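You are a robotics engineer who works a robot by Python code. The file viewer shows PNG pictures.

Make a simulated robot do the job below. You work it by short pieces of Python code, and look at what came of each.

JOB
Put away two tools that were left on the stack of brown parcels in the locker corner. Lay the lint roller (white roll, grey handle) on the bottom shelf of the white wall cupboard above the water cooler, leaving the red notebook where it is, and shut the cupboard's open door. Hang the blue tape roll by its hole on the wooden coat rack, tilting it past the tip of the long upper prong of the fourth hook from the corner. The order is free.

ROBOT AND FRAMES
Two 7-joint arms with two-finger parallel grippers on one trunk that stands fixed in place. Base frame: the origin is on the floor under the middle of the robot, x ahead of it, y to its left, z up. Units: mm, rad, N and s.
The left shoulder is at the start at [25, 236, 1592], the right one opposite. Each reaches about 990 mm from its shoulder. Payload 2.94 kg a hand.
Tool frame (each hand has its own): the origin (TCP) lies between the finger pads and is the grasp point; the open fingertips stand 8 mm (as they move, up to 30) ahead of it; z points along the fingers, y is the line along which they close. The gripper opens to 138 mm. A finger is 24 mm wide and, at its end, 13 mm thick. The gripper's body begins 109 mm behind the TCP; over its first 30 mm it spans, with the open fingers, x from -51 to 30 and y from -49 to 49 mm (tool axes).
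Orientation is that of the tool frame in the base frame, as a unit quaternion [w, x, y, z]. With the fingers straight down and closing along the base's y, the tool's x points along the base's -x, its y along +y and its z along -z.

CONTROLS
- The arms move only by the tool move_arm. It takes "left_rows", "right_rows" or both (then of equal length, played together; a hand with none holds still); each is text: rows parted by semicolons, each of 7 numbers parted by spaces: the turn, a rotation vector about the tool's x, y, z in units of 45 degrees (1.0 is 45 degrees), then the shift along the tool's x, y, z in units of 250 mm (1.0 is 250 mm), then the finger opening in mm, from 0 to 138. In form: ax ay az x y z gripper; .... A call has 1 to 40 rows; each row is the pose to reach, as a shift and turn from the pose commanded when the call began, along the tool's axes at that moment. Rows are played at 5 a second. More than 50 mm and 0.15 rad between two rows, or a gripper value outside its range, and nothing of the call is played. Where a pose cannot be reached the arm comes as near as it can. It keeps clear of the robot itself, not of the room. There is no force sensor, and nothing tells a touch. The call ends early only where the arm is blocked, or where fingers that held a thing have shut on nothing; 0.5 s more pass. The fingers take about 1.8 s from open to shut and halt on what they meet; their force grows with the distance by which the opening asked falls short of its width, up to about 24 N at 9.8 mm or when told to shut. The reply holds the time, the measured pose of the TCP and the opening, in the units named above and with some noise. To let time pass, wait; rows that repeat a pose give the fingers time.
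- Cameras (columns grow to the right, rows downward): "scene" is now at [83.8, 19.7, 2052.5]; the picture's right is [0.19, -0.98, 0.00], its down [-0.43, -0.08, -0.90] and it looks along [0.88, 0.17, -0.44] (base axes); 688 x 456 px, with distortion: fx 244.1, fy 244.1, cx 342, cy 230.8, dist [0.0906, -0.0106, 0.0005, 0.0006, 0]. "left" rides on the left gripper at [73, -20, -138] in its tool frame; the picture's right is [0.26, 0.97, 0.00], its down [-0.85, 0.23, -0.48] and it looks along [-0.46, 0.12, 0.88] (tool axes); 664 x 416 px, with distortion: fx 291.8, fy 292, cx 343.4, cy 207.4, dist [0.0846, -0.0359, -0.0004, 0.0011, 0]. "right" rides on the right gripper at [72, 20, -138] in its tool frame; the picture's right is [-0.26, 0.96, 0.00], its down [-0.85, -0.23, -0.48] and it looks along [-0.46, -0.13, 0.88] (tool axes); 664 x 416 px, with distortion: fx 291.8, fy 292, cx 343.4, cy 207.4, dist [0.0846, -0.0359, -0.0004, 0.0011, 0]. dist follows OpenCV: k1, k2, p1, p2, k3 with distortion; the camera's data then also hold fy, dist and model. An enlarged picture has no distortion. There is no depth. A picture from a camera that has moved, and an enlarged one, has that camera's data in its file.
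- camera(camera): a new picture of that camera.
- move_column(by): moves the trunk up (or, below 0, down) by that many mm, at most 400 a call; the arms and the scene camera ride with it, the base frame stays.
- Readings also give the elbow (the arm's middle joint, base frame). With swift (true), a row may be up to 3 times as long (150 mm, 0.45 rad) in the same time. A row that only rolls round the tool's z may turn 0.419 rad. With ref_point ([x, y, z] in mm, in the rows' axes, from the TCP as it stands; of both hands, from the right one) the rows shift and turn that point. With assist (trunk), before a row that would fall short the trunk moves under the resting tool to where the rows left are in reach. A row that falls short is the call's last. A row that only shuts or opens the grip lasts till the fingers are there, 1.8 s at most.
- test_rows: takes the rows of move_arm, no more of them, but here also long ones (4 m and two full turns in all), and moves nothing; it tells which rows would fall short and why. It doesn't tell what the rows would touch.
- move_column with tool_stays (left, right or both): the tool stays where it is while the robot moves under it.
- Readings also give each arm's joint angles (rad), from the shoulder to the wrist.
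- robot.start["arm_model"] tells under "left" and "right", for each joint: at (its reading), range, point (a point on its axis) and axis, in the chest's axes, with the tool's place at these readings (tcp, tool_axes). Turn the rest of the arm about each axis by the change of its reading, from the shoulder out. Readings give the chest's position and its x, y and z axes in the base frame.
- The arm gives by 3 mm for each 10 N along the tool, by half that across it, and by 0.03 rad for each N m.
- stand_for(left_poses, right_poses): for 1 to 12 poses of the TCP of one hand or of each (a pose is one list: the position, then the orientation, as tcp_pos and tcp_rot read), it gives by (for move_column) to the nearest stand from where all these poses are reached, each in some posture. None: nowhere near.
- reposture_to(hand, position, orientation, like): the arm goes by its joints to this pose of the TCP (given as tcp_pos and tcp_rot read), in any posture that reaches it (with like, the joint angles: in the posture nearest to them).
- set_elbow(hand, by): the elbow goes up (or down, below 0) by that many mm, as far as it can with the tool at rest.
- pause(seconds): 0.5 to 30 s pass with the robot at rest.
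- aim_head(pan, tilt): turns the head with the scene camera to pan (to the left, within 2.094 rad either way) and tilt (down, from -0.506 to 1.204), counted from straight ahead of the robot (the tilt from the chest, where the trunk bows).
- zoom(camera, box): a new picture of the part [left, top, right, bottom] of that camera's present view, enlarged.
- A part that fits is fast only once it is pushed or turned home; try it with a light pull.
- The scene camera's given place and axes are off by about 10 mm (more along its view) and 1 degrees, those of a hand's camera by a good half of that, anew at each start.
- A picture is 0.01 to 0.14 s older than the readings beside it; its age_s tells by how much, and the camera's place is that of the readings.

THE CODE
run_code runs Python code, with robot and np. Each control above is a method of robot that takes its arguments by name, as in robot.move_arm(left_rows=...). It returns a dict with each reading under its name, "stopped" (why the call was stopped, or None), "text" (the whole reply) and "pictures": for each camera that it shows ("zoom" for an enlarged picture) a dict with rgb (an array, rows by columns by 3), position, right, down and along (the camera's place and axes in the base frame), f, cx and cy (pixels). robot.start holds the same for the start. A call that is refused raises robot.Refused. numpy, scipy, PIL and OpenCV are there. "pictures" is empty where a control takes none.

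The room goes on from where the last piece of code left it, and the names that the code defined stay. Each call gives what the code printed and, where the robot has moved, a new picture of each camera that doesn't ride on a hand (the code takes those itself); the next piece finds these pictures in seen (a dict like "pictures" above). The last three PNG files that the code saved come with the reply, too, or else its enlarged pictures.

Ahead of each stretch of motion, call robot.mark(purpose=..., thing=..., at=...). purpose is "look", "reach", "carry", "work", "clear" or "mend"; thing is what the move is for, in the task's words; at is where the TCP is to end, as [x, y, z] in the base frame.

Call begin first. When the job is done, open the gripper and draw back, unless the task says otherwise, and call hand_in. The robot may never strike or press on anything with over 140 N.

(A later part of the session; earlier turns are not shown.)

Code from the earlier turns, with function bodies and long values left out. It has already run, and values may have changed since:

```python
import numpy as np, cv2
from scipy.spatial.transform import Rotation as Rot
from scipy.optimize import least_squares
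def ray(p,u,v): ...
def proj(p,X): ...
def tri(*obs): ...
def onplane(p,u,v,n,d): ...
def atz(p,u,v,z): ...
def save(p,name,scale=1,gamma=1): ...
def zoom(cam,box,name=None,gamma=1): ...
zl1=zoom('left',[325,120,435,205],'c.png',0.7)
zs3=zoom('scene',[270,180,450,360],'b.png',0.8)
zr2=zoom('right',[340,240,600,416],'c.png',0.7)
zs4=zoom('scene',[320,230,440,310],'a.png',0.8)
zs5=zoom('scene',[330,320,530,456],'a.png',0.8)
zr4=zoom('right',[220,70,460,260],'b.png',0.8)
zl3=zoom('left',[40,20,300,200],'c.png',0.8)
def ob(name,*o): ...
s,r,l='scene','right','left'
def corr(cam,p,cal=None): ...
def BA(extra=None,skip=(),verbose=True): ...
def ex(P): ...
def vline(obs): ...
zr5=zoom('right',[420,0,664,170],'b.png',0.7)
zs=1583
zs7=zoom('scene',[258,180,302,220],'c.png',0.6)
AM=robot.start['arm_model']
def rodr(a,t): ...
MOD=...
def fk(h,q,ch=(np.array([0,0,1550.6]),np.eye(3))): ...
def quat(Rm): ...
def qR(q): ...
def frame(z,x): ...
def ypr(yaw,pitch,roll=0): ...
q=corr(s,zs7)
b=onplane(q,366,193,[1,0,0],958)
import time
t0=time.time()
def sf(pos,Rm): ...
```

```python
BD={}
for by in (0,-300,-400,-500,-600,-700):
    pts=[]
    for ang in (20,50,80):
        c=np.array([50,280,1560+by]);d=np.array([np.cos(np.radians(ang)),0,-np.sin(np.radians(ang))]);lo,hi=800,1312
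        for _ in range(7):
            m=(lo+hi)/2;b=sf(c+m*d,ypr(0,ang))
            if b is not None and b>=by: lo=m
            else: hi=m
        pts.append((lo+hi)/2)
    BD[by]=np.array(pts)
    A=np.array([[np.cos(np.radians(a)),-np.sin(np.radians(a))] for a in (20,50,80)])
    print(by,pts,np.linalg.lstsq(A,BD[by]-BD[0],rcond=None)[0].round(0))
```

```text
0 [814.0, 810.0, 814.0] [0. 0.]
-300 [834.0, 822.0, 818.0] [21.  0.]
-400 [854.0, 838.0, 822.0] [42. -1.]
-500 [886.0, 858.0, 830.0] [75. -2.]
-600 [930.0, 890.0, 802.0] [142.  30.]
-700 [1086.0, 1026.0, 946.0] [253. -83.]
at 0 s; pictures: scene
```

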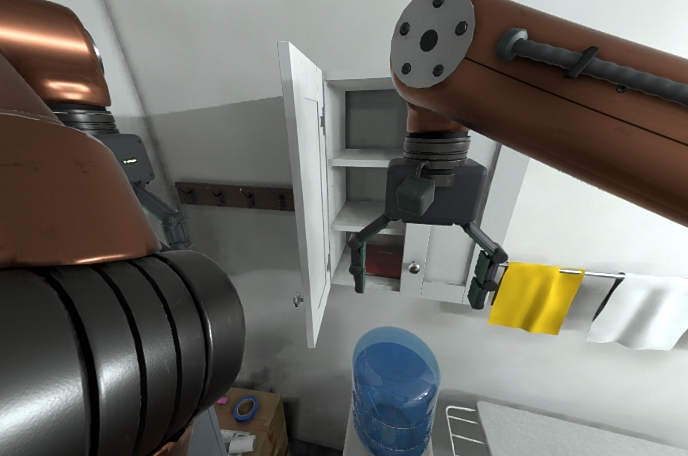

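```python
from scipy.spatial.transform import Slerp, RotationSpline
from scipy.interpolate import CubicSpline, PchipInterpolator
ST=dict(robot.start)
CMD={h:(np.array(ST[h+'_tcp_pos'],float),qR(ST[h+'_tcp_rot'])) for h in (l,r)}
def chest(st=None):
    st=st or ST;return np.array(st['chest position'],float),Rot.from_matrix(np.array(st['chest axes']).T).as_matrix()
def qnow(h): return np.array(ST[h+'_joint angles'],float)
def rowtxt(h,poses,base=None):
    p0,R0_=base or CMD[h];out=[]
    for p,Rm,g in poses:
        rv=Rot.from_matrix(R0_.T@Rm).as_rotvec()/(np.pi/4);d=R0_.T@(np.array(p)-p0)/250
        out.append(' '.join('%.5f'%v for v in (*rv,*d))+' %.1f'%g)
    return '; '.join(out)
def jac(p,pts,ax): return np.vstack([np.cross(ax,p-pts).T/300,ax.T])
def ik(h,p,Rm,q0,ch,it=40,qref=None,k=0.0,m=0.0):
    q=np.array(q0,float);rg=MOD[h]['rg']
    for i in range(it):
        pp,RR,pts,ax=fk(h,q,ch);e=np.r_[(p-pp)/300,Rot.from_matrix(Rm@RR.T).as_rotvec()]
        if np.linalg.norm(e)<3e-4 and (qref is None or i>it*0.6): break
        J=jac(pp,pts,ax)
        for _ in range(2):
            Jp=J.T@np.linalg.inv(J@J.T+0.002*np.eye(6));dq=Jp@e
            if qref is not None and i<it*0.6: dq+=k*(np.eye(7)-np.linalg.pinv(J)@J)@(qref-q)
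            lock=((q<=rg[:,0]+m+1e-6)&(dq<0))|((q>=rg[:,1]-m-1e-6)&(dq>0))
            if not lock.any(): break
            J=J*(~lock)
        n=np.abs(dq).max()
        q=np.clip(q+dq*min(1,0.3/max(n,1e-9)),rg[:,0]+m,rg[:,1]-m)
    return q,np.linalg.norm(e)
BOX={'locker':([-600,545,0],[490,1000,1797]),'handle':([400,510,1230],[450,545,1420]),'handle2':([400,510,380],[450,545,560]),'parcels':([550,505,0],[860,930,672]),'cooler':([455,-185,0],[790,130,952]),'cupb':([675,-265,1570],[985,205,2220]),'door':([448,165,1570],[690,205,2220]),'knob':([455,180,1660],[500,220,1710]),'wall':([975,-2000,0],[1200,2000,3000]),'board':([500,-1600,0],[900,-280,860])}
def dbox(X,lo,hi): return np.linalg.norm(np.maximum(np.maximum(np.array(lo)-X,X-np.array(hi)),0),axis=1)
def spheres(h,q,ch,g=138):
    p,Rm,pts,ax=fk(h,q,ch);S=[]
    def seg(a,b,ra,rb,n,nm):
        for t in np.linspace(0,1,n): S.append((a+(b-a)*t,ra+(rb-ra)*t,nm))
    seg(pts[2],pts[3],68,68,6,'upper')
    fe=pts[4]+ax[4]*((pts[5]-pts[4])@ax[4])
    seg(pts[3],pts[4],68,60,3,'elbow');seg(pts[4],fe,60,50,6,'fore');seg(fe,pts[5]+(pts[5]-fe)*0.2,50,55,3,'wrist')
    seg(pts[5],p-180*Rm[:,2],50,45,3,'flange')
    for y in (-25,25): S.append((p+Rm@[-8,y,-145],45,'body'))
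    S.append((p+Rm@[73,-20 if h==l else 20,-150],32,'cam'))
    for sg in (-1,1): seg(p+Rm@[0,sg*(g/2+10),-55],p+Rm@[0,sg*(g/2+7),0],16,12,3,'finger')
    return np.array([a[0] for a in S]),np.array([a[1] for a in S]),[a[2] for a in S]
def clear(h,q,ch,g=138,skip=()):
    X,rad,nm=spheres(h,q,ch,g);o={}
    for n,(lo,hi) in BOX.items():
        if n in skip: continue
        d=dbox(X,lo,hi)-rad;o[n]=(round(float(d.min())),nm[d.argmin()])
    d=np.hypot(np.maximum(np.linalg.norm(X[:,:2]-[625,-27],axis=1)-138,0),np.maximum(X[:,2]-1390,0))-rad;o['bottle']=(round(float(d.min())),nm[d.argmin()])
    return sorted([(v[0],k,v[1]) for k,v in o.items()])[:2]
def path(keys,vp=40,vr=0.12,n=None,ease=True):
    # smooth path through keys [(pos,R,grip)], first key = present pose
    Ps=np.array([k[0] for k in keys],float);Rs=Rot.from_matrix(np.array([k[1] for k in keys]));G=np.array([k[2] for k in keys],float)
    d=[max(np.linalg.norm(Ps[i+1]-Ps[i])/vp,(Rs[i].inv()*Rs[i+1]).magnitude()/vr,0.3) for i in range(len(keys)-1)]
    T=np.r_[0,np.cumsum(d)];fp=PchipInterpolator(T,Ps);fg=PchipInterpolator(T,G)
    Q=Rs.as_quat()
    for i in range(1,len(Q)):
        if Q[i]@Q[i-1]<0: Q[i]*=-1
    fq=PchipInterpolator(T,Q)
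    tt=np.linspace(0,T[-1],400);pp=fp(tt);rr=Rot.from_quat(fq(tt))
    ss=np.r_[0,np.cumsum(np.maximum(np.linalg.norm(np.diff(pp,axis=0),axis=1)/vp,(rr[:-1].inv()*rr[1:]).magnitude()/vr)+1e-9)]
    n=n or int(np.ceil(ss[-1]+(2 if ease else 0)))
    w=np.ones(n)
    if ease: w=np.minimum(1,np.minimum(np.arange(1,n+1),np.arange(n,0,-1))/3)
    u=np.interp(np.cumsum(w)/w.sum()*ss[-1],ss,tt)
    return [(fp(t),Rot.from_quat(fq(t)).as_matrix(),float(np.clip(fg(t),0,138))) for t in u]
def sim(h,poses,q=None,ch=None,every=3,skip=()):
    q=qnow(h) if q is None else q;ch=ch or chest()
    for i,(p,Rm,g) in enumerate(poses):
        q,e=ik(h,p,Rm,q,ch)
        if every and(i%every==0 or i==len(poses)-1): print(i,np.round(p),q.round(2),'err %.3f'%e,'elb',fk(h,q,ch)[2][3].round(0),clear(h,q,ch,g,skip))
    return q
pl=path([(*CMD[l],138),([480,390,1650],ypr(140,80),110),([620,500,1440],ypr(105,60),95)])
sim(l,pl)
t=robot.test_rows(left_rows=rowtxt(l,pl));print(t)
```

```text
0 [ 338.  388. 1850.] [2.89 0.28 1.96 1.34 0.38 1.98 2.  ] err 0.000 elb [ 131.  151. 1942.] [(86, 'locker', 'finger'), (138, 'door', 'finger')]
3 [ 398.  388. 1767.] [2.81 0.27 2.13 1.47 0.39 1.79 1.81] err 0.000 elb [ 163.  147. 1930.] [(77, 'locker', 'finger'), (114, 'door', 'body')]
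6 [ 464.  390. 1673.] [2.69 0.27 2.3  1.51 0.4  1.59 1.63] err 0.000 elb [ 212.  151. 1907.] [(76, 'door', 'fore'), (93, 'locker', 'finger')]
9 [ 528.  407. 1580.] [2.51 0.28 2.43 1.46 0.39 1.4  1.47] err 0.000 elb [ 273.  163. 1868.] [(21, 'door', 'fore'), (94, 'locker', 'cam')]
12 [ 585.  458. 1494.] [2.31 0.29 2.49 1.35 0.35 1.21 1.33] err 0.000 elb [ 330.  185. 1813.] [(-10, 'door', 'elbow'), (48, 'knob', 'elbow')]
15 [ 620.  500. 1440.] [2.16 0.3  2.5  1.26 0.31 1.08 1.25] err 0.000 elb [ 363.  201. 1768.] [(-18, 'door', 'elbow'), (5, 'knob', 'elbow')]
{'stopped': None, 'text': 'every row is in reach', 'every row is in reach': '', 'pictures': {}}
at 0 s; pictures: scene
```

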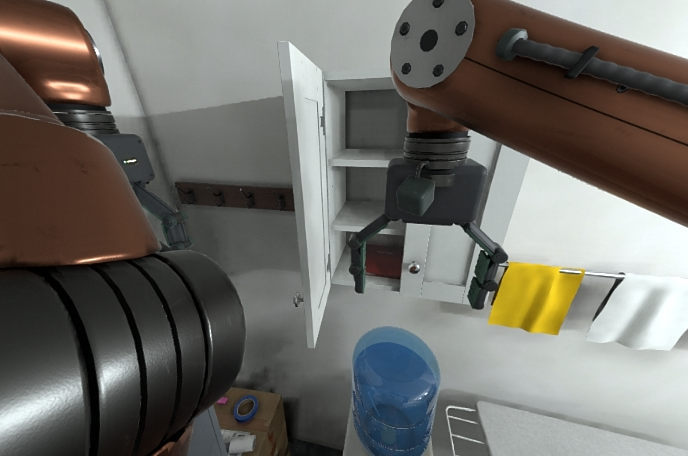

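```python
# bottle size from silhouettes
def bottle_res(x):
    cx,cy,rad,top=x;out=[]
    for c,p,u,v in [(s,zs5,84,215),(s,zs5,384,200),(r,zr4,287,295),(r,zr4,526,280),(r,zr4,400,401),(s,zs5,205,33),(l,zl3,101,290),(l,zl3,200,195),(l,zl3,125,225),(s,zs5,320,80),(s,zs5,110,75)]:
        o,d=ray(corr(c,p),u,v);X=o+np.arange(300,1500,2)[:,None]*d
        a=np.linalg.norm(X[:,:2]-[cx,cy],axis=1)-(rad-30);b=X[:,2]-(top-30)
        out.append((np.hypot(np.maximum(a,0),np.maximum(b,0))+np.minimum(np.maximum(a,b),0)-30).min())
    return out
so=least_squares(bottle_res,[625,-27,135,1380],diff_step=1e-3);print(so.x.round(0),np.round(so.fun,1))
print('locker handle',tri((corr(l,zl1),418,193),(corr(r,zr5),660,128)),tri((corr(l,zl1),388,133),(corr(r,zr5),557,123)),onplane(corr(l,zl1),316,135,[1,0,0],430))
CH6=(np.array([120,0,950.]),rodr([0,1,0],np.radians(20)));CH0=chest()
qL1=sim(l,path([(*CMD[l],138),([400,410,1620],ypr(130,75),95)]),every=0)
print(qL1.round(2),clear(l,qL1,CH0,95))
qL2,_=ik(l,np.array([400,410,1020]),ypr(130,75),qL1,CH6);print(qL2.round(2),clear(l,qL2,CH6,95))
qL3=sim(l,path([([400,410,1020],ypr(130,75),95),([600,470,880],ypr(110,62),95),([610,605,700],ypr(105,60),95)]),qL2,CH6,skip=('parcels',))
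qL4=sim(l,path([([610,605,800],ypr(105,60),95),([747,673,692],ypr(85,66),138)]),qL3,CH6,skip=('parcels',))
qRc=sim(r,path([(*CMD[r],138),([400,0,1650],ypr(50,50),30),([735,131,1612],ypr(6,25),30)]),every=4)
```

```text
[ 631.  -27.  134. 1366.] [-2.1  0.   1.1 -1.6 -0.3  3.2 -3.   1.   1.7 -2.5  2.4]
locker handle (array([ 439.9,  540.9, 1386.2]), [0.5, 0.5]) (array([ 438.6,  540. , 1299.5]), [0.3, 0.3]) [ 430.   491.7 1371.3]
[2.8  0.24 2.37 1.8  0.23 1.33 1.41] [(88, 'locker', 'finger'), (91, 'door', 'wrist')]
[ 2.95 -0.09  1.71  2.17  0.43  1.43  0.8 ] [(74, 'handle', 'cam'), (88, 'locker', 'finger')]
0 [ 412.  411. 1016.] [ 2.94 -0.09  1.73  2.15  0.45  1.42  0.81] err 0.000 elb [ 333.   23. 1236.] [(73, 'handle', 'cam'), (88, 'locker', 'finger')]
3 [503. 423. 976.] [ 2.8  -0.09  1.88  2.04  0.6   1.33  0.81] err 0.000 elb [ 379.   28. 1202.] [(43, 'bottle', 'elbow'), (90, 'locker', 'cam')]
6 [587. 454. 911.] [ 2.63 -0.04  2.    1.91  0.72  1.18  0.8 ] err 0.000 elb [ 431.   51. 1162.] [(3, 'bottle', 'upper'), (97, 'locker', 'cam')]
9 [606. 511. 817.] [2.49 0.05 2.12 1.93 0.86 0.92 0.69] err 0.000 elb [ 472.   90. 1130.] [(-14, 'bottle', 'upper'), (69, 'locker', 'finger')]
12 [610. 581. 729.] [2.34 0.21 2.23 1.87 1.   0.71 0.57] err 0.000 elb [ 511.  157. 1095.] [(11, 'bottle', 'upper'), (55, 'locker', 'finger')]
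14 [610. 605. 700.] [2.29 0.27 2.26 1.83 1.03 0.65 0.55] err 0.000 elb [ 521.  183. 1080.] [(29, 'bottle', 'upper'), (55, 'cooler', 'upper')]
0 [619. 610. 793.] [2.39 0.27 2.12 1.78 0.92 0.82 0.54] err 0.000 elb [ 505.  176. 1120.] [(30, 'bottle', 'upper'), (57, 'locker', 'fore')]
3 [692. 646. 735.] [2.26 0.43 2.22 1.51 0.97 0.79 0.43] err 0.000 elb [ 523.  244. 1086.] [(83, 'bottle', 'upper'), (85, 'cooler', 'upper')]
6 [747. 673. 692.] [2.12 0.55 2.28 1.23 1.   0.83 0.38] err 0.000 elb [ 530.  301. 1042.] [(101, 'cooler', 'upper'), (101, 'locker', 'fore')]
0 [ 351.  -26. 1835.] [ 2.63  0.81 -1.46  1.31  2.64 -2.    1.34] err 0.000 elb [ 193. -298. 1923.] [(132, 'door', 'finger'), (196, 'knob', 'finger')]
4 [ 352.  -26. 1800.] [ 2.64  0.88 -1.58  1.41  2.76 -1.86  1.7 ] err 0.000 elb [ 188. -320. 1920.] [(134, 'door', 'finger'), (180, 'knob', 'finger')]
8 [ 355.  -24. 1764.] [ 2.68  0.97 -1.72  1.57  2.84 -1.64  2.07] err 0.000 elb [ 173. -351. 1918.] [(155, 'door', 'finger'), (180, 'knob', 'finger')]
12 [ 362.  -20. 1728.] [ 2.76  1.06 -1.86  1.77  2.86 -1.36  2.45] err 0.000 elb [ 146. -382. 1916.] [(153, 'door', 'cam'), (189, 'knob', 'finger')]
16 [ 374.  -13. 1690.] [ 2.9   1.11 -2.04  2.01  2.82 -1.01  2.86] err 0.000 elb [ 105. -398. 1921.] [(166, 'door', 'cam'), (195, 'knob', 'finger')]
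20 [ 3.980e+02 -1.000e+00  1.652e+03] [ 2.97  1.04 -2.28  2.14  2.86 -0.59  3.  ] err 0.171 elb [  94. -375. 1934.] [(150, 'door', 'finger'), (167, 'knob', 'finger')]
24 [ 517.   47. 1628.] [ 2.97  0.8  -2.5   2.19  2.86 -0.01  3.  ] err 0.347 elb [ 107. -296. 1954.] [(118, 'cupb', 'finger'), (140, 'door', 'finger')]
28 [ 662.  103. 1616.] [ 2.97  0.59 -2.57  2.02  2.86  0.09  3.  ] err 0.697 elb [ 112. -217. 1957.] [(52, 'cupb', 'finger'), (118, 'door', 'finger')]
31 [ 735.  131. 1612.] [ 2.54  0.39 -2.57  1.6   2.86  0.28  3.  ] err 0.676 elb [ 265. -166. 1875.] [(-35, 'cupb', 'body'), (111, 'door', 'finger')]
at 0 s; pictures: none, as the robot has not moved
```

```python
BOX['handle']=([425,488,1280],[455,545,1405]);BOX['handle2']=([425,488,400],[455,545,560]);BOX['locker']=([-600,540,0],[490,1000,1797])
rng=np.random.default_rng(0)
def sols(h,p,Rm,ch,n=120,g=100,skip=(),minc=35,show=True):
    rg=MOD[h]['rg'];out=[]
    for _ in range(n):
        q,e=ik(h,np.array(p,float),Rm,rng.uniform(rg[:,0],rg[:,1]),ch,it=50,m=0.15)
        if e<2e-3 and all(np.abs(q-o).max()>0.4 for o in out) and clear(h,q,ch,g,skip)[0][0]>minc: out.append(q)
    out.sort(key=lambda q:(q[5]>0,q[2]))
    if show:
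        print(h,p)
        for q in out: print('  ',q.round(2),fk(h,q,ch)[2][3].round(0),clear(h,q,ch,g,skip))
    return out
np.set_printoptions(suppress=True,linewidth=200)
a=sols(l,[610,605,700],ypr(105,60),CH6,skip=('parcels',),g=85)
a=sols(l,[747,673,692],ypr(85,66),CH6,skip=('parcels',),g=138)
a=sols(l,[937,447,1726],ypr(5,-14),CH0,skip=('wall',),g=138,n=60)
a=sols(r,[735,131,1612],ypr(6,25),CH0,skip=('cupb','door'),g=30,n=80)
```

```text
left [610, 605, 700]
   [ 1.26  0.16  0.94  1.48 -1.09 -1.83 -2.3 ] [470. 247. 733.] [(49, 'cooler', 'upper'), (60, 'locker', 'finger')]
   [1.24 0.14 1.07 1.85 1.98 1.86 0.47] [461. 247. 721.] [(49, 'cooler', 'upper'), (53, 'locker', 'fore')]
   [2.41 0.43 2.4  1.78 0.67 0.53 0.8 ] [ 505.  228. 1132.] [(54, 'locker', 'fore'), (76, 'bottle', 'upper')]
left [747, 673, 692]
   [ 1.33  0.52  0.7   0.92 -0.57 -1.71 -2.28] [488. 359. 800.] [(98, 'locker', 'elbow'), (135, 'wall', 'finger')]
   [ 1.6   0.4   1.35  0.85 -1.25 -1.43 -2.46] [526. 301. 864.] [(86, 'cooler', 'upper'), (135, 'wall', 'finger')]
   [ 1.97  0.47  2.23  0.87 -2.17 -1.   -2.41] [540. 288. 981.] [(76, 'cooler', 'upper'), (120, 'bottle', 'upper')]
   [1.4  0.43 1.17 1.23 2.19 1.65 0.4 ] [497. 334. 804.] [(78, 'locker', 'fore'), (115, 'cooler', 'upper')]
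   [1.66 0.35 1.58 1.27 1.79 1.36 0.26] [531. 280. 876.] [(70, 'cooler', 'upper'), (104, 'locker', 'fore')]
   [1.96 0.42 2.02 1.27 1.36 1.02 0.26] [541. 273. 980.] [(66, 'cooler', 'upper'), (106, 'bottle', 'upper')]
   [2.18 0.64 2.41 1.19 0.77 0.76 0.49] [ 519.  324. 1067.] [(91, 'locker', 'fore'), (123, 'cooler', 'upper')]
left [937, 447, 1726]
   [ 1.21  0.77 -0.53  0.81 -0.34 -0.2  -1.84] [ 369.  421. 1519.] [(45, 'locker', 'elbow'), (72, 'handle', 'elbow')]
   [ 1.19  0.52  0.    0.91  0.11 -0.33 -2.85] [ 390.  356. 1486.] [(91, 'handle', 'upper'), (105, 'door', 'fore')]
   [ 1.28  0.36  0.8   0.74 -2.39  0.41 -1.11] [ 403.  314. 1496.] [(71, 'door', 'upper'), (118, 'locker', 'fore')]
right [735, 131, 1612]
at 0 s; pictures: none, as the robot has not moved
```

```python
CH5=(np.array([85,0,1030.]),rodr([0,1,0],np.radians(14)))
aR=sols(l,[610,605,700],ypr(105,65),CH5,skip=('parcels',),g=85,n=100)
aT=sols(l,[747,673,692],ypr(80,64),CH5,skip=('parcels',),g=138,n=60)
aH=sols(l,[937,447,1726],ypr(10,-14),CH0,skip=('wall',),g=138,n=80,minc=0)
Rcup=ypr(6,0)@rodr([0,0,1],np.radians(18))@ypr(0,0).T@ypr(0,38);print(Rcup.round(2))
aC=sols(r,[735,131,1612],Rcup,CH0,skip=('cupb','door','knob'),g=30,n=80,minc=20)
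```

```text
left [610, 605, 700]
   [ 1.19  0.11  1.08  1.29 -1.06 -1.67 -2.18] [436. 240. 820.] [(44, 'cooler', 'upper'), (59, 'locker', 'finger')]
   [1.16 0.09 1.21 1.66 2.04 1.7  0.6 ] [427. 239. 807.] [(40, 'locker', 'fore'), (45, 'cooler', 'upper')]
   [2.   0.27 2.31 1.66 1.19 0.73 0.55] [ 502.  210. 1094.] [(40, 'locker', 'fore'), (61, 'bottle', 'upper')]
left [747, 673, 692]
   [ 1.31  0.41  1.04  0.66 -0.92 -1.35 -2.31] [466. 334. 896.] [(117, 'locker', 'elbow'), (126, 'cooler', 'upper')]
   [ 1.45  0.39  1.48  0.62 -1.35 -1.2  -2.37] [482. 317. 930.] [(108, 'cooler', 'upper'), (137, 'locker', 'fore')]
   [1.4  0.35 1.5  1.06 1.96 1.27 0.36] [475. 308. 905.] [(74, 'locker', 'fore'), (102, 'cooler', 'upper')]
   [1.78 0.47 2.24 1.06 1.21 0.82 0.36] [ 500.  309. 1036.] [(84, 'locker', 'fore'), (120, 'cooler', 'upper')]
left [937, 447, 1726]
   [ 1.88  0.95 -2.38  0.82 -0.46 -0.49 -0.18] [ 344.  419. 1709.] [(31, 'locker', 'fore'), (131, 'cupb', 'wrist')]
   [ 1.5   1.   -1.45  0.81 -0.56 -0.38 -0.84] [ 348.  455. 1616.] [(6, 'locker', 'elbow'), (135, 'cupb', 'wrist')]
   [ 1.19  0.65 -0.32  0.83 -0.36 -0.3  -2.09] [ 381.  388. 1500.] [(77, 'handle', 'upper'), (82, 'locker', 'elbow')]
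   [ 1.22  0.42  0.15  0.88 -0.16 -0.34 -2.81] [ 399.  323. 1485.] [(76, 'door', 'fore'), (85, 'cupb', 'fore')]
   [ 1.33  0.24  0.6   0.91 -0.01 -0.4   2.85] [ 411.  260. 1504.] [(17, 'door', 'elbow'), (69, 'cupb', 'fore')]
   [ 1.19  0.54  0.32  0.81 -2.67  0.31 -0.34] [ 386.  372. 1494.] [(70, 'locker', 'fore'), (79, 'handle', 'elbow')]
   [ 1.38  0.21  1.16  0.81 -2.61  0.41 -1.32] [ 412.  257. 1512.] [(18, 'door', 'upper'), (88, 'knob', 'elbow')]
[[ 0.64  0.1   0.76]
 [-0.18 -0.95  0.27]
 [ 0.75 -0.31 -0.59]]
right [735, 131, 1612]
   [ 2.55  0.33 -2.4   1.53  1.66 -0.3  -1.26] [ 261. -139. 1870.] [(207, 'bottle', 'finger'), (226, 'wall', 'finger')]
   [ 1.99  0.56 -1.55  1.52  1.15 -0.99 -1.45] [ 376. -258. 1746.] [(207, 'bottle', 'finger'), (226, 'wall', 'finger')]
   [ 1.48  0.2  -0.67  1.42  0.55 -1.54 -1.94] [ 412. -190. 1543.] [(133, 'bottle', 'upper'), (226, 'wall', 'finger')]
   [ 1.39 -0.18 -0.19  1.31  0.06 -1.65 -2.34] [ 370.  -81. 1486.] [(88, 'bottle', 'upper'), (226, 'wall', 'finger')]
   [ 2.45  0.39 -2.37  1.17 -0.79  0.44  1.02] [ 291. -168. 1852.] [(207, 'bottle', 'finger'), (226, 'wall', 'finger')]
   [ 2.2   0.51 -1.85  1.12 -1.43  0.75  1.24] [ 342. -222. 1803.] [(207, 'bottle', 'finger'), (226, 'wall', 'finger')]
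   [ 1.75  0.45 -0.96  1.14 -2.13  1.24  1.13] [ 406. -246. 1665.] [(207, 'bottle', 'finger'), (226, 'wall', 'finger')]
   [ 1.47  0.15 -0.3   1.22 -2.71  1.55  0.81] [ 412. -183. 1546.] [(133, 'bottle', 'upper'), (226, 'wall', 'finger')]
at 0 s; pictures: none, as the robot has not moved
```

```python
def Rx(d): return rodr([1,0,0],np.radians(d))
def Ry(d): return rodr([0,1,0],np.radians(d))
def Rz(d): return rodr([0,0,1],np.radians(d))
# roller frame: x = roll->handle, z = up as it lies, origin = roll centre
def allclear(h,q,ch,g):
    X,rad,nm=spheres(h,q,ch,g);o=[]
    for n,(lo,hi) in BOX.items(): o.append((dbox(X,lo,hi)-rad).min())
    o.append((np.hypot(np.maximum(np.linalg.norm(X[:,:2]-[628,-27],axis=1)-138,0),np.maximum(X[:,2]-1380,0))-rad).min())
    Xc=(X[3:]-ch[0])@ch[1]
    o.append((dbox(Xc,[-130,-150,-500],[130,150,110])-rad[3:]).min());o.append((dbox(Xc,[-90,-80,100],[100,80,560])-rad[3:]).min())
    return np.array(o),X,rad
def ho_opt(qLa,qRa,qRb,pL,pR,phi,ch,seed):
    GL=ypr(0,pL);GR=Rx(phi)@ypr(180,pR)
    def res(x):
        qL,qR_=x[:7],x[7:];p1,R1,_,_=fk(l,qL,ch);p2,R2,_,_=fk(r,qR_,ch);F=R1@GL.T
        c1,X1,r1=allclear(l,qL,ch,60);c2,X2,r2=allclear(r,qR_,ch,60)
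        dd=(np.linalg.norm(X1[:-6,None]-X2[None,:-6],axis=2)-r1[:-6,None]-r2[None,:-6]).min()
        return np.r_[(p1+F[:,0]*135-p2)/10,Rot.from_matrix(R2.T@F@GR).as_rotvec()*20,(qL-qLa)*[2,2,1.5,1.5,1,1,0.7],(qR_-qRa)*0.5,(qR_-qRb)*0.7,np.maximum(60-c1,0)/15,np.maximum(70-c2,0)/15,max(30-dd,0)/10]
    g=np.random.default_rng(seed);lo=np.r_[MOD[l]['rg'][:,0],MOD[r]['rg'][:,0]]+0.25;hi=np.r_[MOD[l]['rg'][:,1],MOD[r]['rg'][:,1]]-0.25
    x0=np.clip(np.r_[qLa,qRb]+g.normal(0,0.5,14)*[1,1,1,1,1,1,4,1,1,1,1,1,1,2],lo+.01,hi-.01)
    so=least_squares(res,x0,bounds=(lo,hi),max_nfev=40);x=so.x
    p1,R1,_,_=fk(l,x[:7],ch);F=R1@GL.T
    print(phi,round(so.cost,2),x[:7].round(2),x[7:].round(2),p1.round(0),'a',F[:,0].round(2),'n',F[:,2].round(2),'zL',R1[:,2].round(2),'zR',(F@GR)[:,2].round(2))
    return x
qLa=np.array([2.0,0.35,2.3,1.4,1.15,0.75,0.5]);qRb=np.array([1.99,0.56,-1.55,1.52,1.15,-0.99,-1.45])
t0=time.time();HO=[]
for sd in range(10):
    for phi in (-18,162):
        if time.time()-t0<50: HO.append(ho_opt(qLa,qnow(r),qRb,65,38,phi,CH5,sd))
print((Rz(186)@Rx(-18)@ypr(180,38)).round(2))
```

```text
-18 5.8 [2.71 0.39 2.32 1.55 1.17 1.69 2.51] [ 2.67  0.47 -1.96  2.16  0.64 -1.19 -1.11] [ 690.  295. 1107.] a [-0.75 -0.55 -0.35] n [-0.59  0.34  0.73] zL [ 0.22 -0.54 -0.81] zR [ 0.89  0.38 -0.26]
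162 25.6 [2.59 0.63 0.47 2.2  0.22 1.75 2.75] [ 2.33 -0.15 -1.88  1.65 -1.32 -1.75 -2.48] [  61.  400. 1154.] a [ 0.78 -0.53 -0.34] n [ 0.29 -0.18  0.94] zL [ 0.07 -0.06 -1.  ] zR [-0.34  0.47  0.82]
-18 13.07 [2.6  0.3  2.31 1.06 0.94 1.68 2.37] [ 2.49  0.09 -1.83  1.67  0.83 -1.63 -0.72] [ 754.  259. 1123.] a [-0.85  0.09 -0.52] n [-0.5   0.19  0.84] zL [ 0.1  -0.13 -0.99] zR [ 0.99  0.   -0.1 ]
162 5.85 [ 2.09  0.33  2.32  0.42  2.1   1.74 -1.66] [ 1.68  0.74 -0.4   0.75  2.32 -1.28 -0.82] [ 861.   29. 1104.] a [ 0.01 -0.82  0.57] n [-0.09  0.57  0.82] zL [ 0.08 -0.86 -0.5 ] zR [0.13 0.99 0.04]
-18 39.22 [ 2.36  0.04  2.32  0.59  1.53  1.37 -2.31] [ 2.03  1.38 -1.97  1.58  0.32  0.43 -1.96] [ 879.  -74. 1084.] a [-0.42 -0.85 -0.3 ] n [-0.62  0.02  0.79] zL [ 0.38 -0.38 -0.84] zR [ 0.57  0.76 -0.32]
162 11.72 [ 2.05  0.34  2.3   0.29  2.02  1.69 -1.68] [ 2.08  0.89 -2.13  0.71 -2.18 -1.3  -1.56] [ 860.   12. 1070.] a [-0.06 -0.88  0.46] n [-0.1   0.47  0.88] zL [ 0.07 -0.8  -0.6 ] zR [0.18 0.97 0.17]
-18 40.99 [ 2.41  0.36  2.24  0.89  1.13  1.74 -2.75] [ 2.01  0.87 -1.64  1.8   0.81 -0.17 -1.95] [ 795.  280. 1075.] a [-0.47 -0.83 -0.3 ] n [-0.31 -0.16  0.94] zL [ 0.08 -0.21 -0.97] zR [ 0.4   0.85 -0.35]
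162 26.5 [ 2.67  0.04  1.31  0.59  2.4   1.72 -1.9 ] [ 1.65  0.42  0.83  1.26  1.98 -1.5  -1.15] [ 694. -118. 1471.] a [-0.22 -0.94 -0.25] n [-0.85  0.06  0.52] zL [ 0.68 -0.45 -0.57] zR [-0.24  0.72  0.65]
-18 24.15 [ 2.16 -0.09  1.85  1.64  0.21  1.66  2.04] [ 2.49  0.09 -1.15  1.7   1.39 -1.19 -0.32] [ 449.  454. 1005.] a [-0.83 -0.16  0.54] n [ 0.54 -0.48  0.69] zL [-0.84  0.37 -0.4 ] zR [ 0.36  0.57 -0.74]
162 43.09 [ 1.37  0.22  0.9   2.15 -1.51  1.57 -0.84] [ 2.41  0.48 -0.32  1.78  1.63 -1.75 -0.1 ] [ 430.  202. 1318.] a [-0.68 -0.23  0.7 ] n [-0.52  0.82 -0.25] zL [ 0.19 -0.84  0.52] zR [ 0.33  0.76 -0.56]
-18 76.21 [2.03 0.26 2.31 1.16 1.88 1.69 2.56] [ 1.73  0.47 -1.79  1.74 -0.   -1.21 -1.66] [845. 250. 865.] a [-0.74 -0.61 -0.28] n [-0.62  0.45  0.64] zL [ 0.25 -0.67 -0.7 ] zR [ 0.89  0.34 -0.29]
162 7.26 [2.11 0.41 2.24 1.47 1.05 1.75 2.72] [ 0.91  0.01 -1.35  1.68  1.67  0.99 -1.12] [597. 429. 816.] a [-0.63 -0.77  0.11] n [0.02 0.12 0.99] zL [-0.28 -0.44 -0.85] zR [0.66 0.56 0.51]
-18 41.33 [2.07 0.55 0.41 1.2  0.21 1.59 1.7 ] [ 2.64  0.58 -0.95  1.79  0.9  -0.46  0.24] [ 287.  449. 1519.] a [-0.57 -0.82  0.06] n [ 0.82 -0.57  0.01] zL [-0.99  0.17  0.01] zR [-0.03  0.99  0.14]
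162 9.53 [ 1.32  0.23  0.59  0.92 -0.36  1.72  2.75] [ 2.62  0.68 -1.51  1.93  1.34 -0.88 -1.51] [ 655.  345. 1207.] a [-0.8  -0.6  -0.08] n [ 0.14 -0.05 -0.99] zL [-0.47 -0.21  0.86] zR [ 0.6   0.59 -0.54]
-18 43.74 [ 1.93  0.27  1.71  1.15  0.64 -1.71  0.18] [ 2.64  0.49 -2.32  1.34  0.03 -0.49 -2.31] [ 885.  329. 1247.] a [-0.39 -0.91  0.14] n [-0.78  0.24 -0.57] zL [ 0.55 -0.61  0.58] zR [0.86 0.51 0.07]
162 12.98 [ 1.42  0.21  1.3   1.53  2.21 -1.42  0.62] [ 2.49  0.2  -0.85  1.28  1.4  -1.41 -1.74] [ 606.  452. 1295.] a [-0.82 -0.57  0.09] n [-0.12  0.02 -0.99] zL [-0.23 -0.26  0.94] zR [ 0.46  0.62 -0.63]
-18 22.4 [ 1.4   0.24  0.75  1.75 -1.77  0.87 -2.4 ] [ 2.14  0.62 -0.73  1.84  0.62 -1.21  2.02] [ 627.  288. 1440.] a [-0.34 -0.91  0.25] n [-0.6   0.01 -0.8 ] zL [ 0.4  -0.39  0.83] zR [0.76 0.63 0.17]
162 9.07 [ 2.4   0.24  2.18  1.71  0.52  1.53 -2.45] [ 0.91 -0.02 -1.41  1.55  1.34  1.06  0.31] [487. 444. 912.] a [-0.01 -0.88 -0.47] n [ 0.6  -0.38  0.7 ] zL [-0.55 -0.02 -0.83] zR [0.51 0.52 0.68]
-18 11.69 [ 1.32  0.2   0.88  1.91  1.92 -0.47  0.51] [ 2.57  0.35 -1.16  1.37  0.73 -0.98  1.66] [ 614.  459. 1411.] a [-0.51 -0.68  0.52] n [-0.3  -0.42 -0.85] zL [0.06 0.1  0.99] zR [0.73 0.67 0.09]
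162 13.44 [ 1.05  0.14  0.74  1.59 -0.31  1.6   1.47] [ 2.65  0.49 -1.29  1.33  2.24 -1.24  2.48] [ 458.  398. 1169.] a [ 0.27 -0.84  0.47] n [ 0.79 -0.08 -0.6 ] zL [-0.6  -0.28  0.75] zR [ 0.14  0.51 -0.85]
[[ 0.64  0.1   0.76]
 [-0.18 -0.95  0.27]
 [ 0.75 -0.31 -0.59]]
at 0 s; pictures: none, as the robot has not moved
```

```python
CH45=(np.array([58,0,1100.]),Ry(10))
for rl in (0,180):
    Rp=ypr(105,42,rl);a=sols(l,np.array([618,580,698])-18*Rp[:,2],Rp,CH45,skip=('parcels',),g=85,n=80,minc=50)
for rl,pt in ((0,42),(180,42),(180,60)):
    Rc=Rz(8)@Rx(12)@ypr(0,pt,rl);print(rl,pt,Rc[:,2].round(2))
    sk=dict(BOX);BOX['door']=([448,168,1570],[600,205,2220])
    a=sols(l,np.array([728,130,1610])-18*Rc[:,2],Rc,CH0,skip=('cupb',),g=55,n=100,minc=-10);BOX.update(sk)
```

```text
left [621.46212061 567.07918997 710.04435091]
   [ 1.74  0.91 -2.41  1.44  1.51 -1.27 -0.41] [ 432.  420. 1147.] [(52, 'locker', 'upper'), (81, 'handle', 'upper')]
   [ 0.78  0.26  0.2   1.07 -0.7  -1.8  -1.54] [335. 310. 819.] [(72, 'locker', 'finger'), (133, 'cooler', 'elbow')]
   [ 0.9   0.06  0.64  1.03 -1.13 -1.59 -1.68] [357. 242. 832.] [(68, 'cooler', 'elbow'), (72, 'locker', 'finger')]
   [ 1.71  0.88 -2.42  1.01 -1.49  1.26  2.32] [ 436.  413. 1136.] [(55, 'locker', 'elbow'), (94, 'handle', 'upper')]
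   [0.88 0.04 0.79 1.42 1.94 1.6  1.07] [348. 238. 824.] [(72, 'locker', 'finger'), (81, 'cooler', 'elbow')]
left [621.46212061 567.07918997 710.04435091]
   [ 0.77  0.3   0.13  1.09 -0.62 -1.83  1.63] [332. 323. 820.] [(72, 'locker', 'finger'), (143, 'cooler', 'elbow')]
   [ 0.87  0.1   0.54  1.04 -1.03 -1.64  1.48] [351. 256. 827.] [(72, 'locker', 'finger'), (82, 'cooler', 'elbow')]
   [ 1.71  0.88 -2.4   1.01 -1.51  1.27 -0.82] [ 435.  415. 1135.] [(53, 'locker', 'elbow'), (94, 'handle', 'upper')]
   [ 0.76  0.26  0.45  1.38  2.27  1.82 -1.92] [325. 320. 814.] [(72, 'locker', 'finger'), (156, 'cooler', 'elbow')]
   [ 1.8   0.13  2.42  1.29  0.38  0.68 -1.62] [ 473.  183. 1100.] [(53, 'bottle', 'upper'), (72, 'locker', 'finger')]
0 42 [ 0.72  0.24 -0.65]
left [ 715.10208526  125.65854511 1621.78115295]
   [ 2.57  0.65 -2.39  1.74  1.65 -0.84 -1.69] [ 246.  254. 1897.] [(2, 'door', 'fore'), (54, 'knob', 'fore')]
180 42 [ 0.72  0.24 -0.65]
left [ 715.10208526  125.65854511 1621.78115295]
   [ 2.58  0.63 -2.42  1.74  1.67 -0.82  1.44] [ 243.  247. 1900.] [(5, 'door', 'fore'), (56, 'knob', 'fore')]
180 60 [ 0.47  0.25 -0.85]
left [ 719.53865053  125.53796099 1625.24781208]
   [ 2.51  0.49 -2.4   1.3   2.29 -1.07  0.89] [ 271.  201. 1876.] [(3, 'door', 'fore'), (106, 'knob', 'fore')]
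   [ 2.49 -0.23  2.38  1.33  1.04  1.16  2.78] [ 252.   -1. 1779.] [(-3, 'door', 'fore'), (101, 'knob', 'fore')]
at 0 s; pictures: none, as the robot has not moved
```

```python
def obst(X,rad):
    o=[(dbox(X,lo,hi)-rad).min() for n,(lo,hi) in BOX.items()]
    o.append((np.hypot(np.maximum(np.linalg.norm(X[:,:2]-[628,-27],axis=1)-138,0),np.maximum(X[:,2]-1380,0))-rad).min());return np.array(o)
def ho_opt(qLa,qRa,qRb,GL,GR,ch,seed,tag):
    def res(x):
        qL,qR_=x[:7],x[7:];p1,R1,_,_=fk(l,qL,ch);p2,R2,_,_=fk(r,qR_,ch);F=R1@GL.T
        c1,X1,r1=allclear(l,qL,ch,60);c2,X2,r2=allclear(r,qR_,ch,60)
        dd=(np.linalg.norm(X1[:-6,None]-X2[None,:-6],axis=2)-r1[:-6,None]-r2[None,:-6]).min()
        return np.r_[(p1+F[:,0]*150-p2)/10,Rot.from_matrix(R2.T@F@GR).as_rotvec()*20,(qL-qLa)*[1.5,1.5,1.2,1.2,1,1,0.7],(qR_-qRa)*0.3,(qR_-qRb)*0.8,np.maximum(70-c1,0)/15,np.maximum(70-c2,0)/15,max(30-dd,0)/10]
    g=np.random.default_rng(seed);lo=np.r_[MOD[l]['rg'][:,0],MOD[r]['rg'][:,0]]+0.25;hi=np.r_[MOD[l]['rg'][:,1],MOD[r]['rg'][:,1]]-0.25
    x0=np.clip(np.r_[qLa,qRb]+[-.6,0,0,.8,0,0,0,-.9,0,0.4,.6,0,0,0]+g.normal(0,0.3,14)*[1,1,1,1,3,2,3,1,1,1,1,3,2,3],lo+.01,hi-.01)
    so=least_squares(res,x0,bounds=(lo,hi),max_nfev=40);x=so.x
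    p1,R1,_,_=fk(l,x[:7],ch);F=R1@GL.T
    return (so.cost,tag,x,p1,F,R1[:,2],(F@GR)[:,2])
t0=time.time();HO=[]
for sd in range(4):
  for cl in (0,180):
    for cr in (0,180):
      for phi in (-15,165):
        if time.time()-t0<100: HO.append(ho_opt(np.array([0.8,0.25,0.25,1.07,-0.75,-1.78,-1.55+np.radians(cl)]),qnow(r),np.array([1.6,0.45,-0.9,1.45,0.8,-1.35,-1.7+np.radians(cr)]),ypr(0,45,cl),Rx(phi)@ypr(180,38,cr),CH45,sd,(cl,cr,phi)))
HO.sort(key=lambda a:a[0])
for c,tag,x,p1,F,zl,zr in HO[:24]: print(round(c,1),tag,x[:7].round(1),x[7:].round(1),p1.round(0),'a',F[:,0].round(1),'zL',zl.round(1),'zR',zr.round(1))
```

```text
3.1 (180, 180, 165) [ 0.7  0.6 -0.2  1.3 -2.6 -1.6  2.1] [ 2.4  0.6 -1.1  1.7  2.  -1.5  1.2] [ 565.  260. 1138.] a [-0.7 -0.5  0.5] zL [-0.3 -0.   1. ] zR [ 0.3  0.2 -0.9]
3.5 (180, 0, 165) [ 0.8  0.6 -0.3  1.2 -2.4 -1.8  2.5] [ 2.4  0.3 -1.1  1.5  1.8 -1.7 -1.5] [ 586.  283. 1146.] a [-0.9 -0.2  0.5] zL [-0.3  0.1  0.9] zR [ 0.4  0.1 -0.9]
4.1 (0, 180, -15) [ 0.9  0.1  0.8  0.3 -0.1 -1.8  0.4] [ 0.8  0.3 -2.   1.4 -0.6 -0.8  2.1] [466. 239. 434.] a [-0.8 -0.6  0.1] zL [-0.5 -0.5 -0.7] zR [ 0.5  0.6 -0.6]
4.3 (0, 180, -15) [ 0.4  0.1  0.8  0.4  0.6 -1.8  0.6] [ 0.8  0.6 -1.9  1.8  0.6 -0.6  0.6] [256. 164. 354.] a [-0.1 -0.9  0.5] zL [-0.2 -0.9 -0.3] zR [-0.2  0.4 -0.9]
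5.1 (180, 180, -15) [ 0.5  0.1  1.6  0.3  0.5 -1.7  2.8] [ 1.   0.4 -2.3  1.6 -0.6 -0.9  1.1] [365. 171. 365.] a [-0.1 -0.9  0.3] zL [ 0.4 -0.9 -0.1] zR [ 0.5  0.5 -0.7]
5.6 (180, 0, -15) [ 0.5  0.1  1.6  0.4  0.5 -1.6  2.8] [ 0.9  0.4 -2.3  1.5 -0.7 -0.9 -1.9] [367. 174. 356.] a [-0.2 -0.9  0.3] zL [ 0.4 -0.9 -0.2] zR [ 0.5  0.5 -0.7]
6.4 (0, 0, -15) [ 0.3  0.5 -0.3  1.2 -2.5 -1.8 -1.3] [ 0.9  0.  -0.9  2.2  0.1 -1.4  0.8] [501. 327. 873.] a [-0.1 -0.5  0.8] zL [0.2 0.1 1. ] zR [ 0.5  0.8 -0.4]
6.8 (0, 0, 165) [ 0.5  0.1  0.5  0.3  1.3 -1.8 -0.1] [ 0.5  0.7 -1.8  1.4  0.7  0.9 -0.8] [341.  98. 414.] a [-0.4 -0.7  0.5] zL [ 0. -1. -0.] zR [0.2 1.  0. ]
7.0 (0, 180, 165) [ 0.2  0.1  0.2  0.8  1.8 -1.8 -0.4] [ 0.6  0.7 -1.9  1.5  0.6  0.9  1.8] [364.  97. 475.] a [-0.6 -0.7  0.3] zL [ 0.1 -1.   0.1] zR [ 0.1  1.  -0. ]
7.2 (180, 180, 165) [ 0.2  0.1  0.1  1.   1.9 -1.8  2.4] [ 0.6  0.8 -1.9  1.6  0.5  0.8  1.4] [365.  84. 523.] a [-0.6 -0.8  0. ] zL [ 0.1 -1.   0.2] zR [ 0.   1.  -0.1]
7.7 (180, 0, -15) [ 0.7  0.4 -0.1  1.2 -2.  -1.8  1.6] [ 2.1 -0.2 -0.7  1.   1.1 -1.3  0.2] [ 611.  448. 1048.] a [-0.3  0.   1. ] zL [-0.2  0.7  0.7] zR [ 0.4  0.6 -0.7]
7.8 (0, 0, -15) [ 0.   0.4 -0.4  1.2 -2.2 -1.8 -1.2] [ 1.  -0.1 -1.   1.8  0.4 -1.4  0.9] [433. 399. 739.] a [ 0.2 -0.3  0.9] zL [0.5 0.4 0.8] zR [ 0.3  0.7 -0.7]
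8.0 (0, 180, 165) [ 0.3  0.5 -0.2  1.2 -2.4 -1.8 -0.5] [ 2.1 -0.2 -1.   1.   1.8 -1.8  1.3] [529. 370. 889.] a [-0.5 -0.2  0.8] zL [0.2 0.2 1. ] zR [-0.1  0.  -1. ]
8.4 (0, 0, 165) [ 0.4  0.5 -0.2  1.1 -2.4 -1.8 -0.4] [ 2.1 -0.2 -1.   1.   1.7 -1.8 -1.7] [549. 363. 903.] a [-0.6 -0.1  0.8] zL [0.1 0.1 1. ] zR [-0.1  0.  -1. ]
8.6 (180, 0, -15) [ 0.   0.5 -0.9  1.1 -1.9 -1.8  2.1] [ 1.  -0.1 -1.1  1.7  0.4 -1.7  1.3] [399. 311. 634.] a [ 0.4 -0.1  0.9] zL [0.8 0.4 0.5] zR [ 0.3  0.4 -0.9]
8.7 (180, 180, -15) [ 0.8  0.3  0.3  1.3 -2.4 -1.8  1.2] [ 2.1 -0.2 -0.4  1.   1.3 -1.5  2.8] [ 512.  452. 1130.] a [-0.3 -0.2  1. ] zL [-0.6  0.5  0.7] zR [ 0.   0.7 -0.7]
9.0 (0, 0, -15) [ 0.   0.3 -1.   0.8 -1.8 -1.8 -0.7] [ 1.  -0.1 -1.3  1.5  0.6 -1.7  1.4] [348. 245. 519.] a [0.5 0.1 0.9] zL [0.9 0.4 0.3] zR [ 0.1  0.1 -1. ]
21.6 (0, 180, 165) [ 2.2 -0.2 -2.   1.6 -1.6 -1.6 -2.2] [ 2.7  1.4  0.8  2.3  0.2  1.8 -0.1] [ 144. -324. 1076.] a [-0.9 -0.3  0. ] zL [-0.6 -0.5  0.6] zR [ 0.6  0.6 -0.5]
22.4 (0, 0, 165) [ 2.1 -0.2 -2.1  1.7 -1.3 -1.7 -2.3] [ 2.7  1.1  1.2  2.2  0.2  1.8 -2.7] [ 194. -338. 1064.] a [-0.8 -0.6  0.1] zL [-0.3 -0.7  0.6] zR [ 0.3  0.8 -0.5]
22.7 (0, 180, 165) [ 1.   0.6 -0.3  1.3 -0.7  0.7 -2.7] [ 1.8  0.7 -0.7  0.7  2.5 -1.6  0.9] [ 788.  120. 1163.] a [-0.3 -0.8  0.4] zL [ 0.4 -0.8  0.3] zR [-0.3  0.9 -0.2]
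23.1 (180, 0, 165) [ 2.2 -0.2 -2.   1.5 -1.8 -1.7 -0. ] [ 2.7  1.2  1.1  2.2 -2.6 -1.8 -0.6] [ 137. -277. 1088.] a [-0.7 -0.8  0. ] zL [-0.7 -0.3  0.7] zR [ 0.6  0.5 -0.6]
23.2 (180, 180, 165) [ 2.1 -0.2 -2.1  1.6 -1.3 -1.6 -0.5] [ 2.7  1.   1.6  2.   0.4  1.8 -0.5] [ 198. -345. 1069.] a [-0.1 -1.  -0. ] zL [-0.3 -0.7  0.7] zR [ 0.1  0.8 -0.6]
25.9 (180, 0, 165) [ 0.7  0.5  0.1  2.   1.4 -0.8 -1.7] [ 1.6  0.5 -0.5  0.6  2.5 -1.7 -2.3] [ 742.  154. 1074.] a [-0.1 -0.9  0.3] zL [ 0.6 -0.8  0.1] zR [-0.4  0.9 -0. ]
26.6 (0, 0, 165) [ 0.6  0.5  0.1  1.9 -0.7  0.5 -2.3] [ 2.   0.6 -0.5  1.2  2.1 -1.7 -1.3] [ 607.  209. 1235.] a [-0.3 -0.5  0.8] zL [ 0.4 -0.6  0.7] zR [-0.3  0.7 -0.6]
at 0 s; pictures: none, as the robot has not moved
```

```python
t0=time.time();HO=[]
for sd in range(6):
    for cr in (0,180):
      for phi in (-15,165):
        if time.time()-t0<100: HO.append(ho_opt(np.array([0.9,0.25,0.6,1.35,1.6,1.4,1.2]),qnow(r),np.array([2.0,0.56,-1.55,1.5,1.15,-1.0,-1.45+np.radians(cr)]),ypr(0,45,0),Rx(phi)@ypr(180,35,cr),CH45,sd,(0,cr,phi)))
HO.sort(key=lambda a:a[0])
for c,tag,x,p1,F,zl,zr in HO[:18]: print(round(c,1),tag,x[:7].round(1),x[7:].round(1),p1.round(0),'a',F[:,0].round(1),'zL',zl.round(1),'zR',zr.round(1))
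```

```text
2.0 (0, 180, 165) [ 0.8  0.5 -0.2  1.4  0.4  1.6  2.1] [ 2.5  0.4 -1.2  1.5  1.8 -1.5  1.2] [ 580.  348. 1156.] a [-0.7 -0.5  0.5] zL [-0.4 -0.   0.9] zR [ 0.4  0.3 -0.9]
2.0 (0, 0, -15) [1.  0.3 0.1 1.5 0.7 1.7 1.3] [ 2.5  0.4 -1.2  1.5  1.5 -0.9  0.3] [ 542.  441. 1217.] a [-0.5 -0.3  0.8] zL [-0.6  0.5  0.7] zR [ 0.4  0.8 -0.5]
2.4 (0, 180, -15) [1.1 0.4 0.1 1.5 0.1 1.8 0.9] [ 2.1  0.7 -0.7  1.9  2.  -0.9  2.5] [ 430.  337. 1295.] a [-0.4 -0.7  0.6] zL [-0.9 -0.1  0.5] zR [-0.1  0.9 -0.4]
2.4 (0, 180, -15) [1.2 0.4 0.  1.4 0.2 1.7 0.9] [ 2.1  0.7 -0.6  1.8  1.9 -1.   2.6] [ 481.  305. 1341.] a [-0.4 -0.7  0.7] zL [-0.8 -0.   0.6] zR [-0.   0.9 -0.3]
2.9 (0, 0, -15) [1.  0.4 0.2 1.6 0.1 1.8 1.2] [ 1.8  0.6 -0.7  2.2  1.3 -0.7 -0.1] [ 417.  356. 1254.] a [-0.4 -0.7  0.5] zL [-0.8 -0.1  0.5] zR [-0.   1.  -0.2]
2.9 (0, 180, -15) [0.9 0.3 0.3 1.7 0.  1.8 1.1] [ 2.   0.6 -0.8  2.1  1.6 -0.7  2.7] [ 378.  380. 1233.] a [-0.3 -0.8  0.6] zL [-0.9 -0.2  0.5] zR [-0.2  0.9 -0.3]
3.5 (0, 0, -15) [ 0.9  0.6 -0.1  1.7  0.2  1.6  0.9] [ 1.7  0.5 -0.4  2.3  1.4 -1.  -0.2] [ 405.  296. 1298.] a [-0.3 -0.8  0.5] zL [-0.8 -0.2  0.6] zR [-0.1  1.  -0.1]
3.8 (0, 0, 165) [ 0.3  0.5 -0.3  2.   0.4  1.1  2.1] [ 2.3  0.6 -1.   1.8  2.1 -1.4 -1.6] [ 492.  267. 1101.] a [-0.6 -0.5  0.7] zL [ 0.  -0.2  1. ] zR [ 0.   0.4 -0.9]
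3.8 (0, 180, 165) [ 0.6  0.4 -0.2  1.5  0.   1.5  2.5] [ 1.9  0.6 -0.8  2.2  1.5 -1.5  1.9] [ 560.  225. 1092.] a [-0.8 -0.4  0.4] zL [-0.2 -0.3  0.9] zR [ 0.3  0.5 -0.8]
6.9 (0, 0, -15) [1.2 0.2 1.8 0.7 1.9 1.8 2.7] [ 1.1 -0.1 -2.2  1.1 -0.3 -1.2 -0.7] [608. 317. 558.] a [-0.9 -0.4 -0.2] zL [-0.4 -0.3 -0.8] zR [ 0.8  0.4 -0.4]
7.0 (0, 0, 165) [ 0.6  0.4 -0.1  1.5  0.   1.4  2.5] [ 1.9  0.5 -0.7  2.1  1.5 -1.6 -1.4] [ 558.  265. 1155.] a [-0.8 -0.5  0.4] zL [-0.2 -0.4  0.9] zR [ 0.3  0.6 -0.8]
9.5 (0, 180, -15) [ 1.  -0.   1.9  0.8  2.1  1.7  2.7] [ 0.9  0.1 -2.3  1.3 -0.5 -1.2  2.3] [496. 227. 446.] a [-0.8 -0.5 -0.1] zL [-0.5 -0.5 -0.7] zR [ 0.7  0.5 -0.5]
10.6 (0, 180, 165) [ 0.3  0.5 -1.   1.6  1.9 -0.5  1.7] [ 0.9  0.8 -2.3  1.  -2.3 -1.6  0.6] [316. -97. 498.] a [ 0.2 -0.9  0.5] zL [-0.  -1.  -0.3] zR [0.1 1.  0. ]
11.2 (0, 180, -15) [-0.6  0.1  0.1  2.1 -0.   1.8  0.9] [ 0.8  0.1 -0.8  2.3  1.6 -0.9  2.7] [159. 356. 987.] a [ 0.5 -0.7  0.5] zL [ 0.  -0.3  1. ] zR [-0.6  0.8  0.1]
34.9 (0, 0, 165) [1.8 0.1 2.3 0.3 2.6 1.8 0.3] [ 1.5  0.7 -1.9  0.3  0.7  1.6 -2.7] [ 786.  -89. 1116.] a [ 0.5 -0.8 -0.4] zL [-0.2 -1.  -0.1] zR [-0.1  1.   0.1]
37.5 (0, 0, 165) [ 0.9  0.5  0.1  1.3 -0.8  1.7 -0.9] [ 1.5  0.4 -0.3  2.1  1.2 -1.5  0.7] [ 584.  201. 1122.] a [-0.  -0.5  0.9] zL [-0.3 -0.9  0.2] zR [ 0.4  0.8 -0.4]
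40.2 (0, 0, -15) [ 0.1  0.3  0.7  1.9 -0.1  1.8  1.6] [ 0.9  0.  -0.8  2.2  1.4 -0.6 -0.8] [ 242.  458. 1088.] a [ 0.2 -0.9  0.2] zL [-0.3 -0.6  0.7] zR [-0.4  0.9  0.3]
44.5 (0, 180, 165) [2.  0.1 2.2 0.3 2.6 1.8 1.4] [ 1.4  1.1 -1.6  1.1  0.7  1.5  1. ] [ 728. -173. 1250.] a [ 0.  -0.6 -0.8] zL [-0.2 -0.9 -0.2] zR [0.  0.9 0.4]
at 0 s; pictures: none, as the robot has not moved
```

```python
GR_={l:138,r:138}
def upd(res,show=True):
    for k,v in res.items():
        if k not in('pictures','text'): ST[k]=v
    if show:
        if res['stopped']: print('STOPPED',res['stopped'])
        print(res['text'])
def resync(h): CMD[h]=(np.array(ST[h+'_tcp_pos'],float),qR(ST[h+'_tcp_rot']))
def go(left=None,right=None,show=True):
    kw={}
    if left: kw['left_rows']=rowtxt(l,left)
    if right: kw['right_rows']=rowtxt(r,right)
    res=robot.move_arm(**kw);upd(res,show)
    for h,pp in((l,left),(r,right)):
        if pp:
            CMD[h]=(np.array(pp[-1][0],float),pp[-1][1]);GR_[h]=pp[-1][2]
            print(h,'err',(np.array(ST[h+'_tcp_pos'])-CMD[h][0]).round(1),np.degrees(Rot.from_matrix(qR(ST[h+'_tcp_rot'])@CMD[h][1].T).as_rotvec()).round(2),'chest',ST['chest position'])
    return res
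def here(h): return (*CMD[h],GR_[h])
pl=path([here(l),([400,385,1640],ypr(135,72),95)],n=10)
pr=path([here(r),([340,-170,1630],ypr(25,85,180),70)],n=10)
sim(l,pl);sim(r,pr)
print(robot.test_rows(left_rows=rowtxt(l,pl),right_rows=rowtxt(r,pr))['text'])
robot.mark(purpose='reach',thing='lint roller',at=[620,567,710])
go(pl,pr);
```

```text
0 [ 333.  387. 1851.] [2.89 0.27 1.95 1.35 0.37 1.99 2.  ] err 0.000 elb [ 129.  149. 1942.] [(83, 'locker', 'finger'), (140, 'door', 'finger')]
3 [ 357.  387. 1778.] [2.87 0.22 2.09 1.52 0.31 1.8  1.8 ] err 0.000 elb [ 142.  130. 1932.] [(75, 'locker', 'finger'), (113, 'door', 'wrist')]
6 [ 382.  386. 1696.] [2.83 0.19 2.25 1.67 0.26 1.59 1.61] err 0.000 elb [ 161.  116. 1921.] [(80, 'door', 'wrist'), (93, 'locker', 'finger')]
9 [ 400.  385. 1640.] [2.79 0.17 2.36 1.75 0.24 1.45 1.5 ] err 0.000 elb [ 178.  110. 1911.] [(61, 'door', 'wrist'), (88, 'knob', 'body')]
0 [ 350.  -32. 1830.] [ 2.62  0.84 -1.45  1.36  2.63 -1.98  1.29] err 0.000 elb [ 193. -307. 1921.] [(140, 'door', 'finger'), (199, 'knob', 'finger')]
3 [ 347.  -80. 1760.] [ 2.55  1.05 -1.43  1.72  2.59 -1.83  1.19] err 0.000 elb [ 192. -384. 1895.] [(197, 'door', 'finger'), (224, 'knob', 'finger')]
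6 [ 343. -134. 1682.] [ 2.46  1.26 -1.42  2.04  2.52 -1.69  1.05] err 0.000 elb [ 183. -456. 1854.] [(254, 'door', 'body'), (280, 'cupb', 'wrist')]
9 [ 340. -170. 1630.] [ 2.38  1.39 -1.42  2.23  2.45 -1.61  0.93] err 0.000 elb [ 169. -497. 1823.] [(284, 'cupb', 'body'), (289, 'bottle', 'finger')]
every row is in reach
time: 2.6
left_tcp_pos: [398.7, 384.0, 1640.3]
left_tcp_rot: [-0.146, 0.379, 0.912, 0.061]
left_width: 96.4
left_joint angles: [2.621, -0.023, 2.094, 1.801, 0.454, 1.538, 1.243]
left_elbow: [224.4, 59.1, 1859.4]
right_tcp_pos: [340.1, -169.7, 1633.6]
right_tcp_rot: [0.043, -0.215, 0.976, 0.011]
right_width: 69.8
right_joint angles: [2.365, 1.389, -1.395, 2.224, 2.452, -1.623, 0.939]
right_elbow: [170.0, -495.1, 1820.8]
left joints allow a turn about the tool's z of: [4.712, -2.269]
right joints allow a turn about the tool's z of: [2.269, -4.189]
trunk travel left (down, up): [-722.0, 12.0]
chest position: [-0.2, 0.1, 1550.8]
chest axes: [[1.0, 0.0, 0.0002], [0.0, 1.0, 0.0002], [-0.0002, -0.0002, 1.0]]
head pan, tilt: [0.187, 0.45]
left err [-1.3 -1.   0.3] [ 0.17  0.12 -0.14] chest [-0.2, 0.1, 1550.8]
right err [0.1 0.3 3.6] [ 0.19 -0.   -0.15] chest [-0.2, 0.1, 1550.8]
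at 3 s; pictures: scene
```

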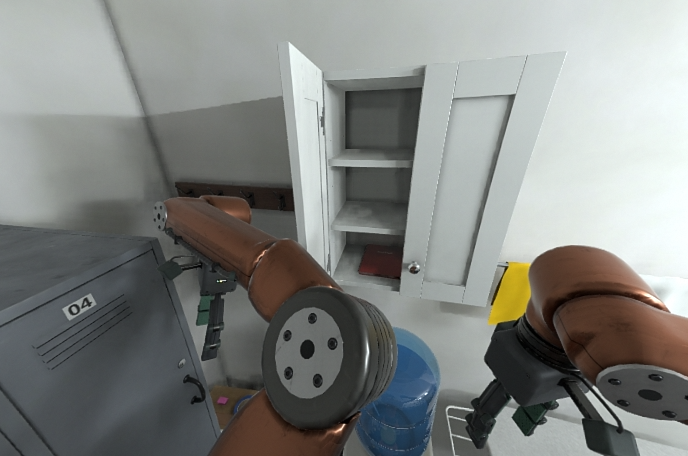

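```python
def cam(c): return robot.camera(camera=c)['pictures'][c]
S1=seen['scene'];L1=cam(l);R1=cam(r)
zs8=zoom(s,[320,225,430,305],'a.png',0.8)
zs9=zoom(s,[260,30,580,320])
zs10=zoom(s,[40,220,260,420])
save(L1,'b.png',1.5,0.8);save(R1,'c.png',1.5,0.8)
```

```text
at 3 s; pictures: a.png, b.png, c.png
```

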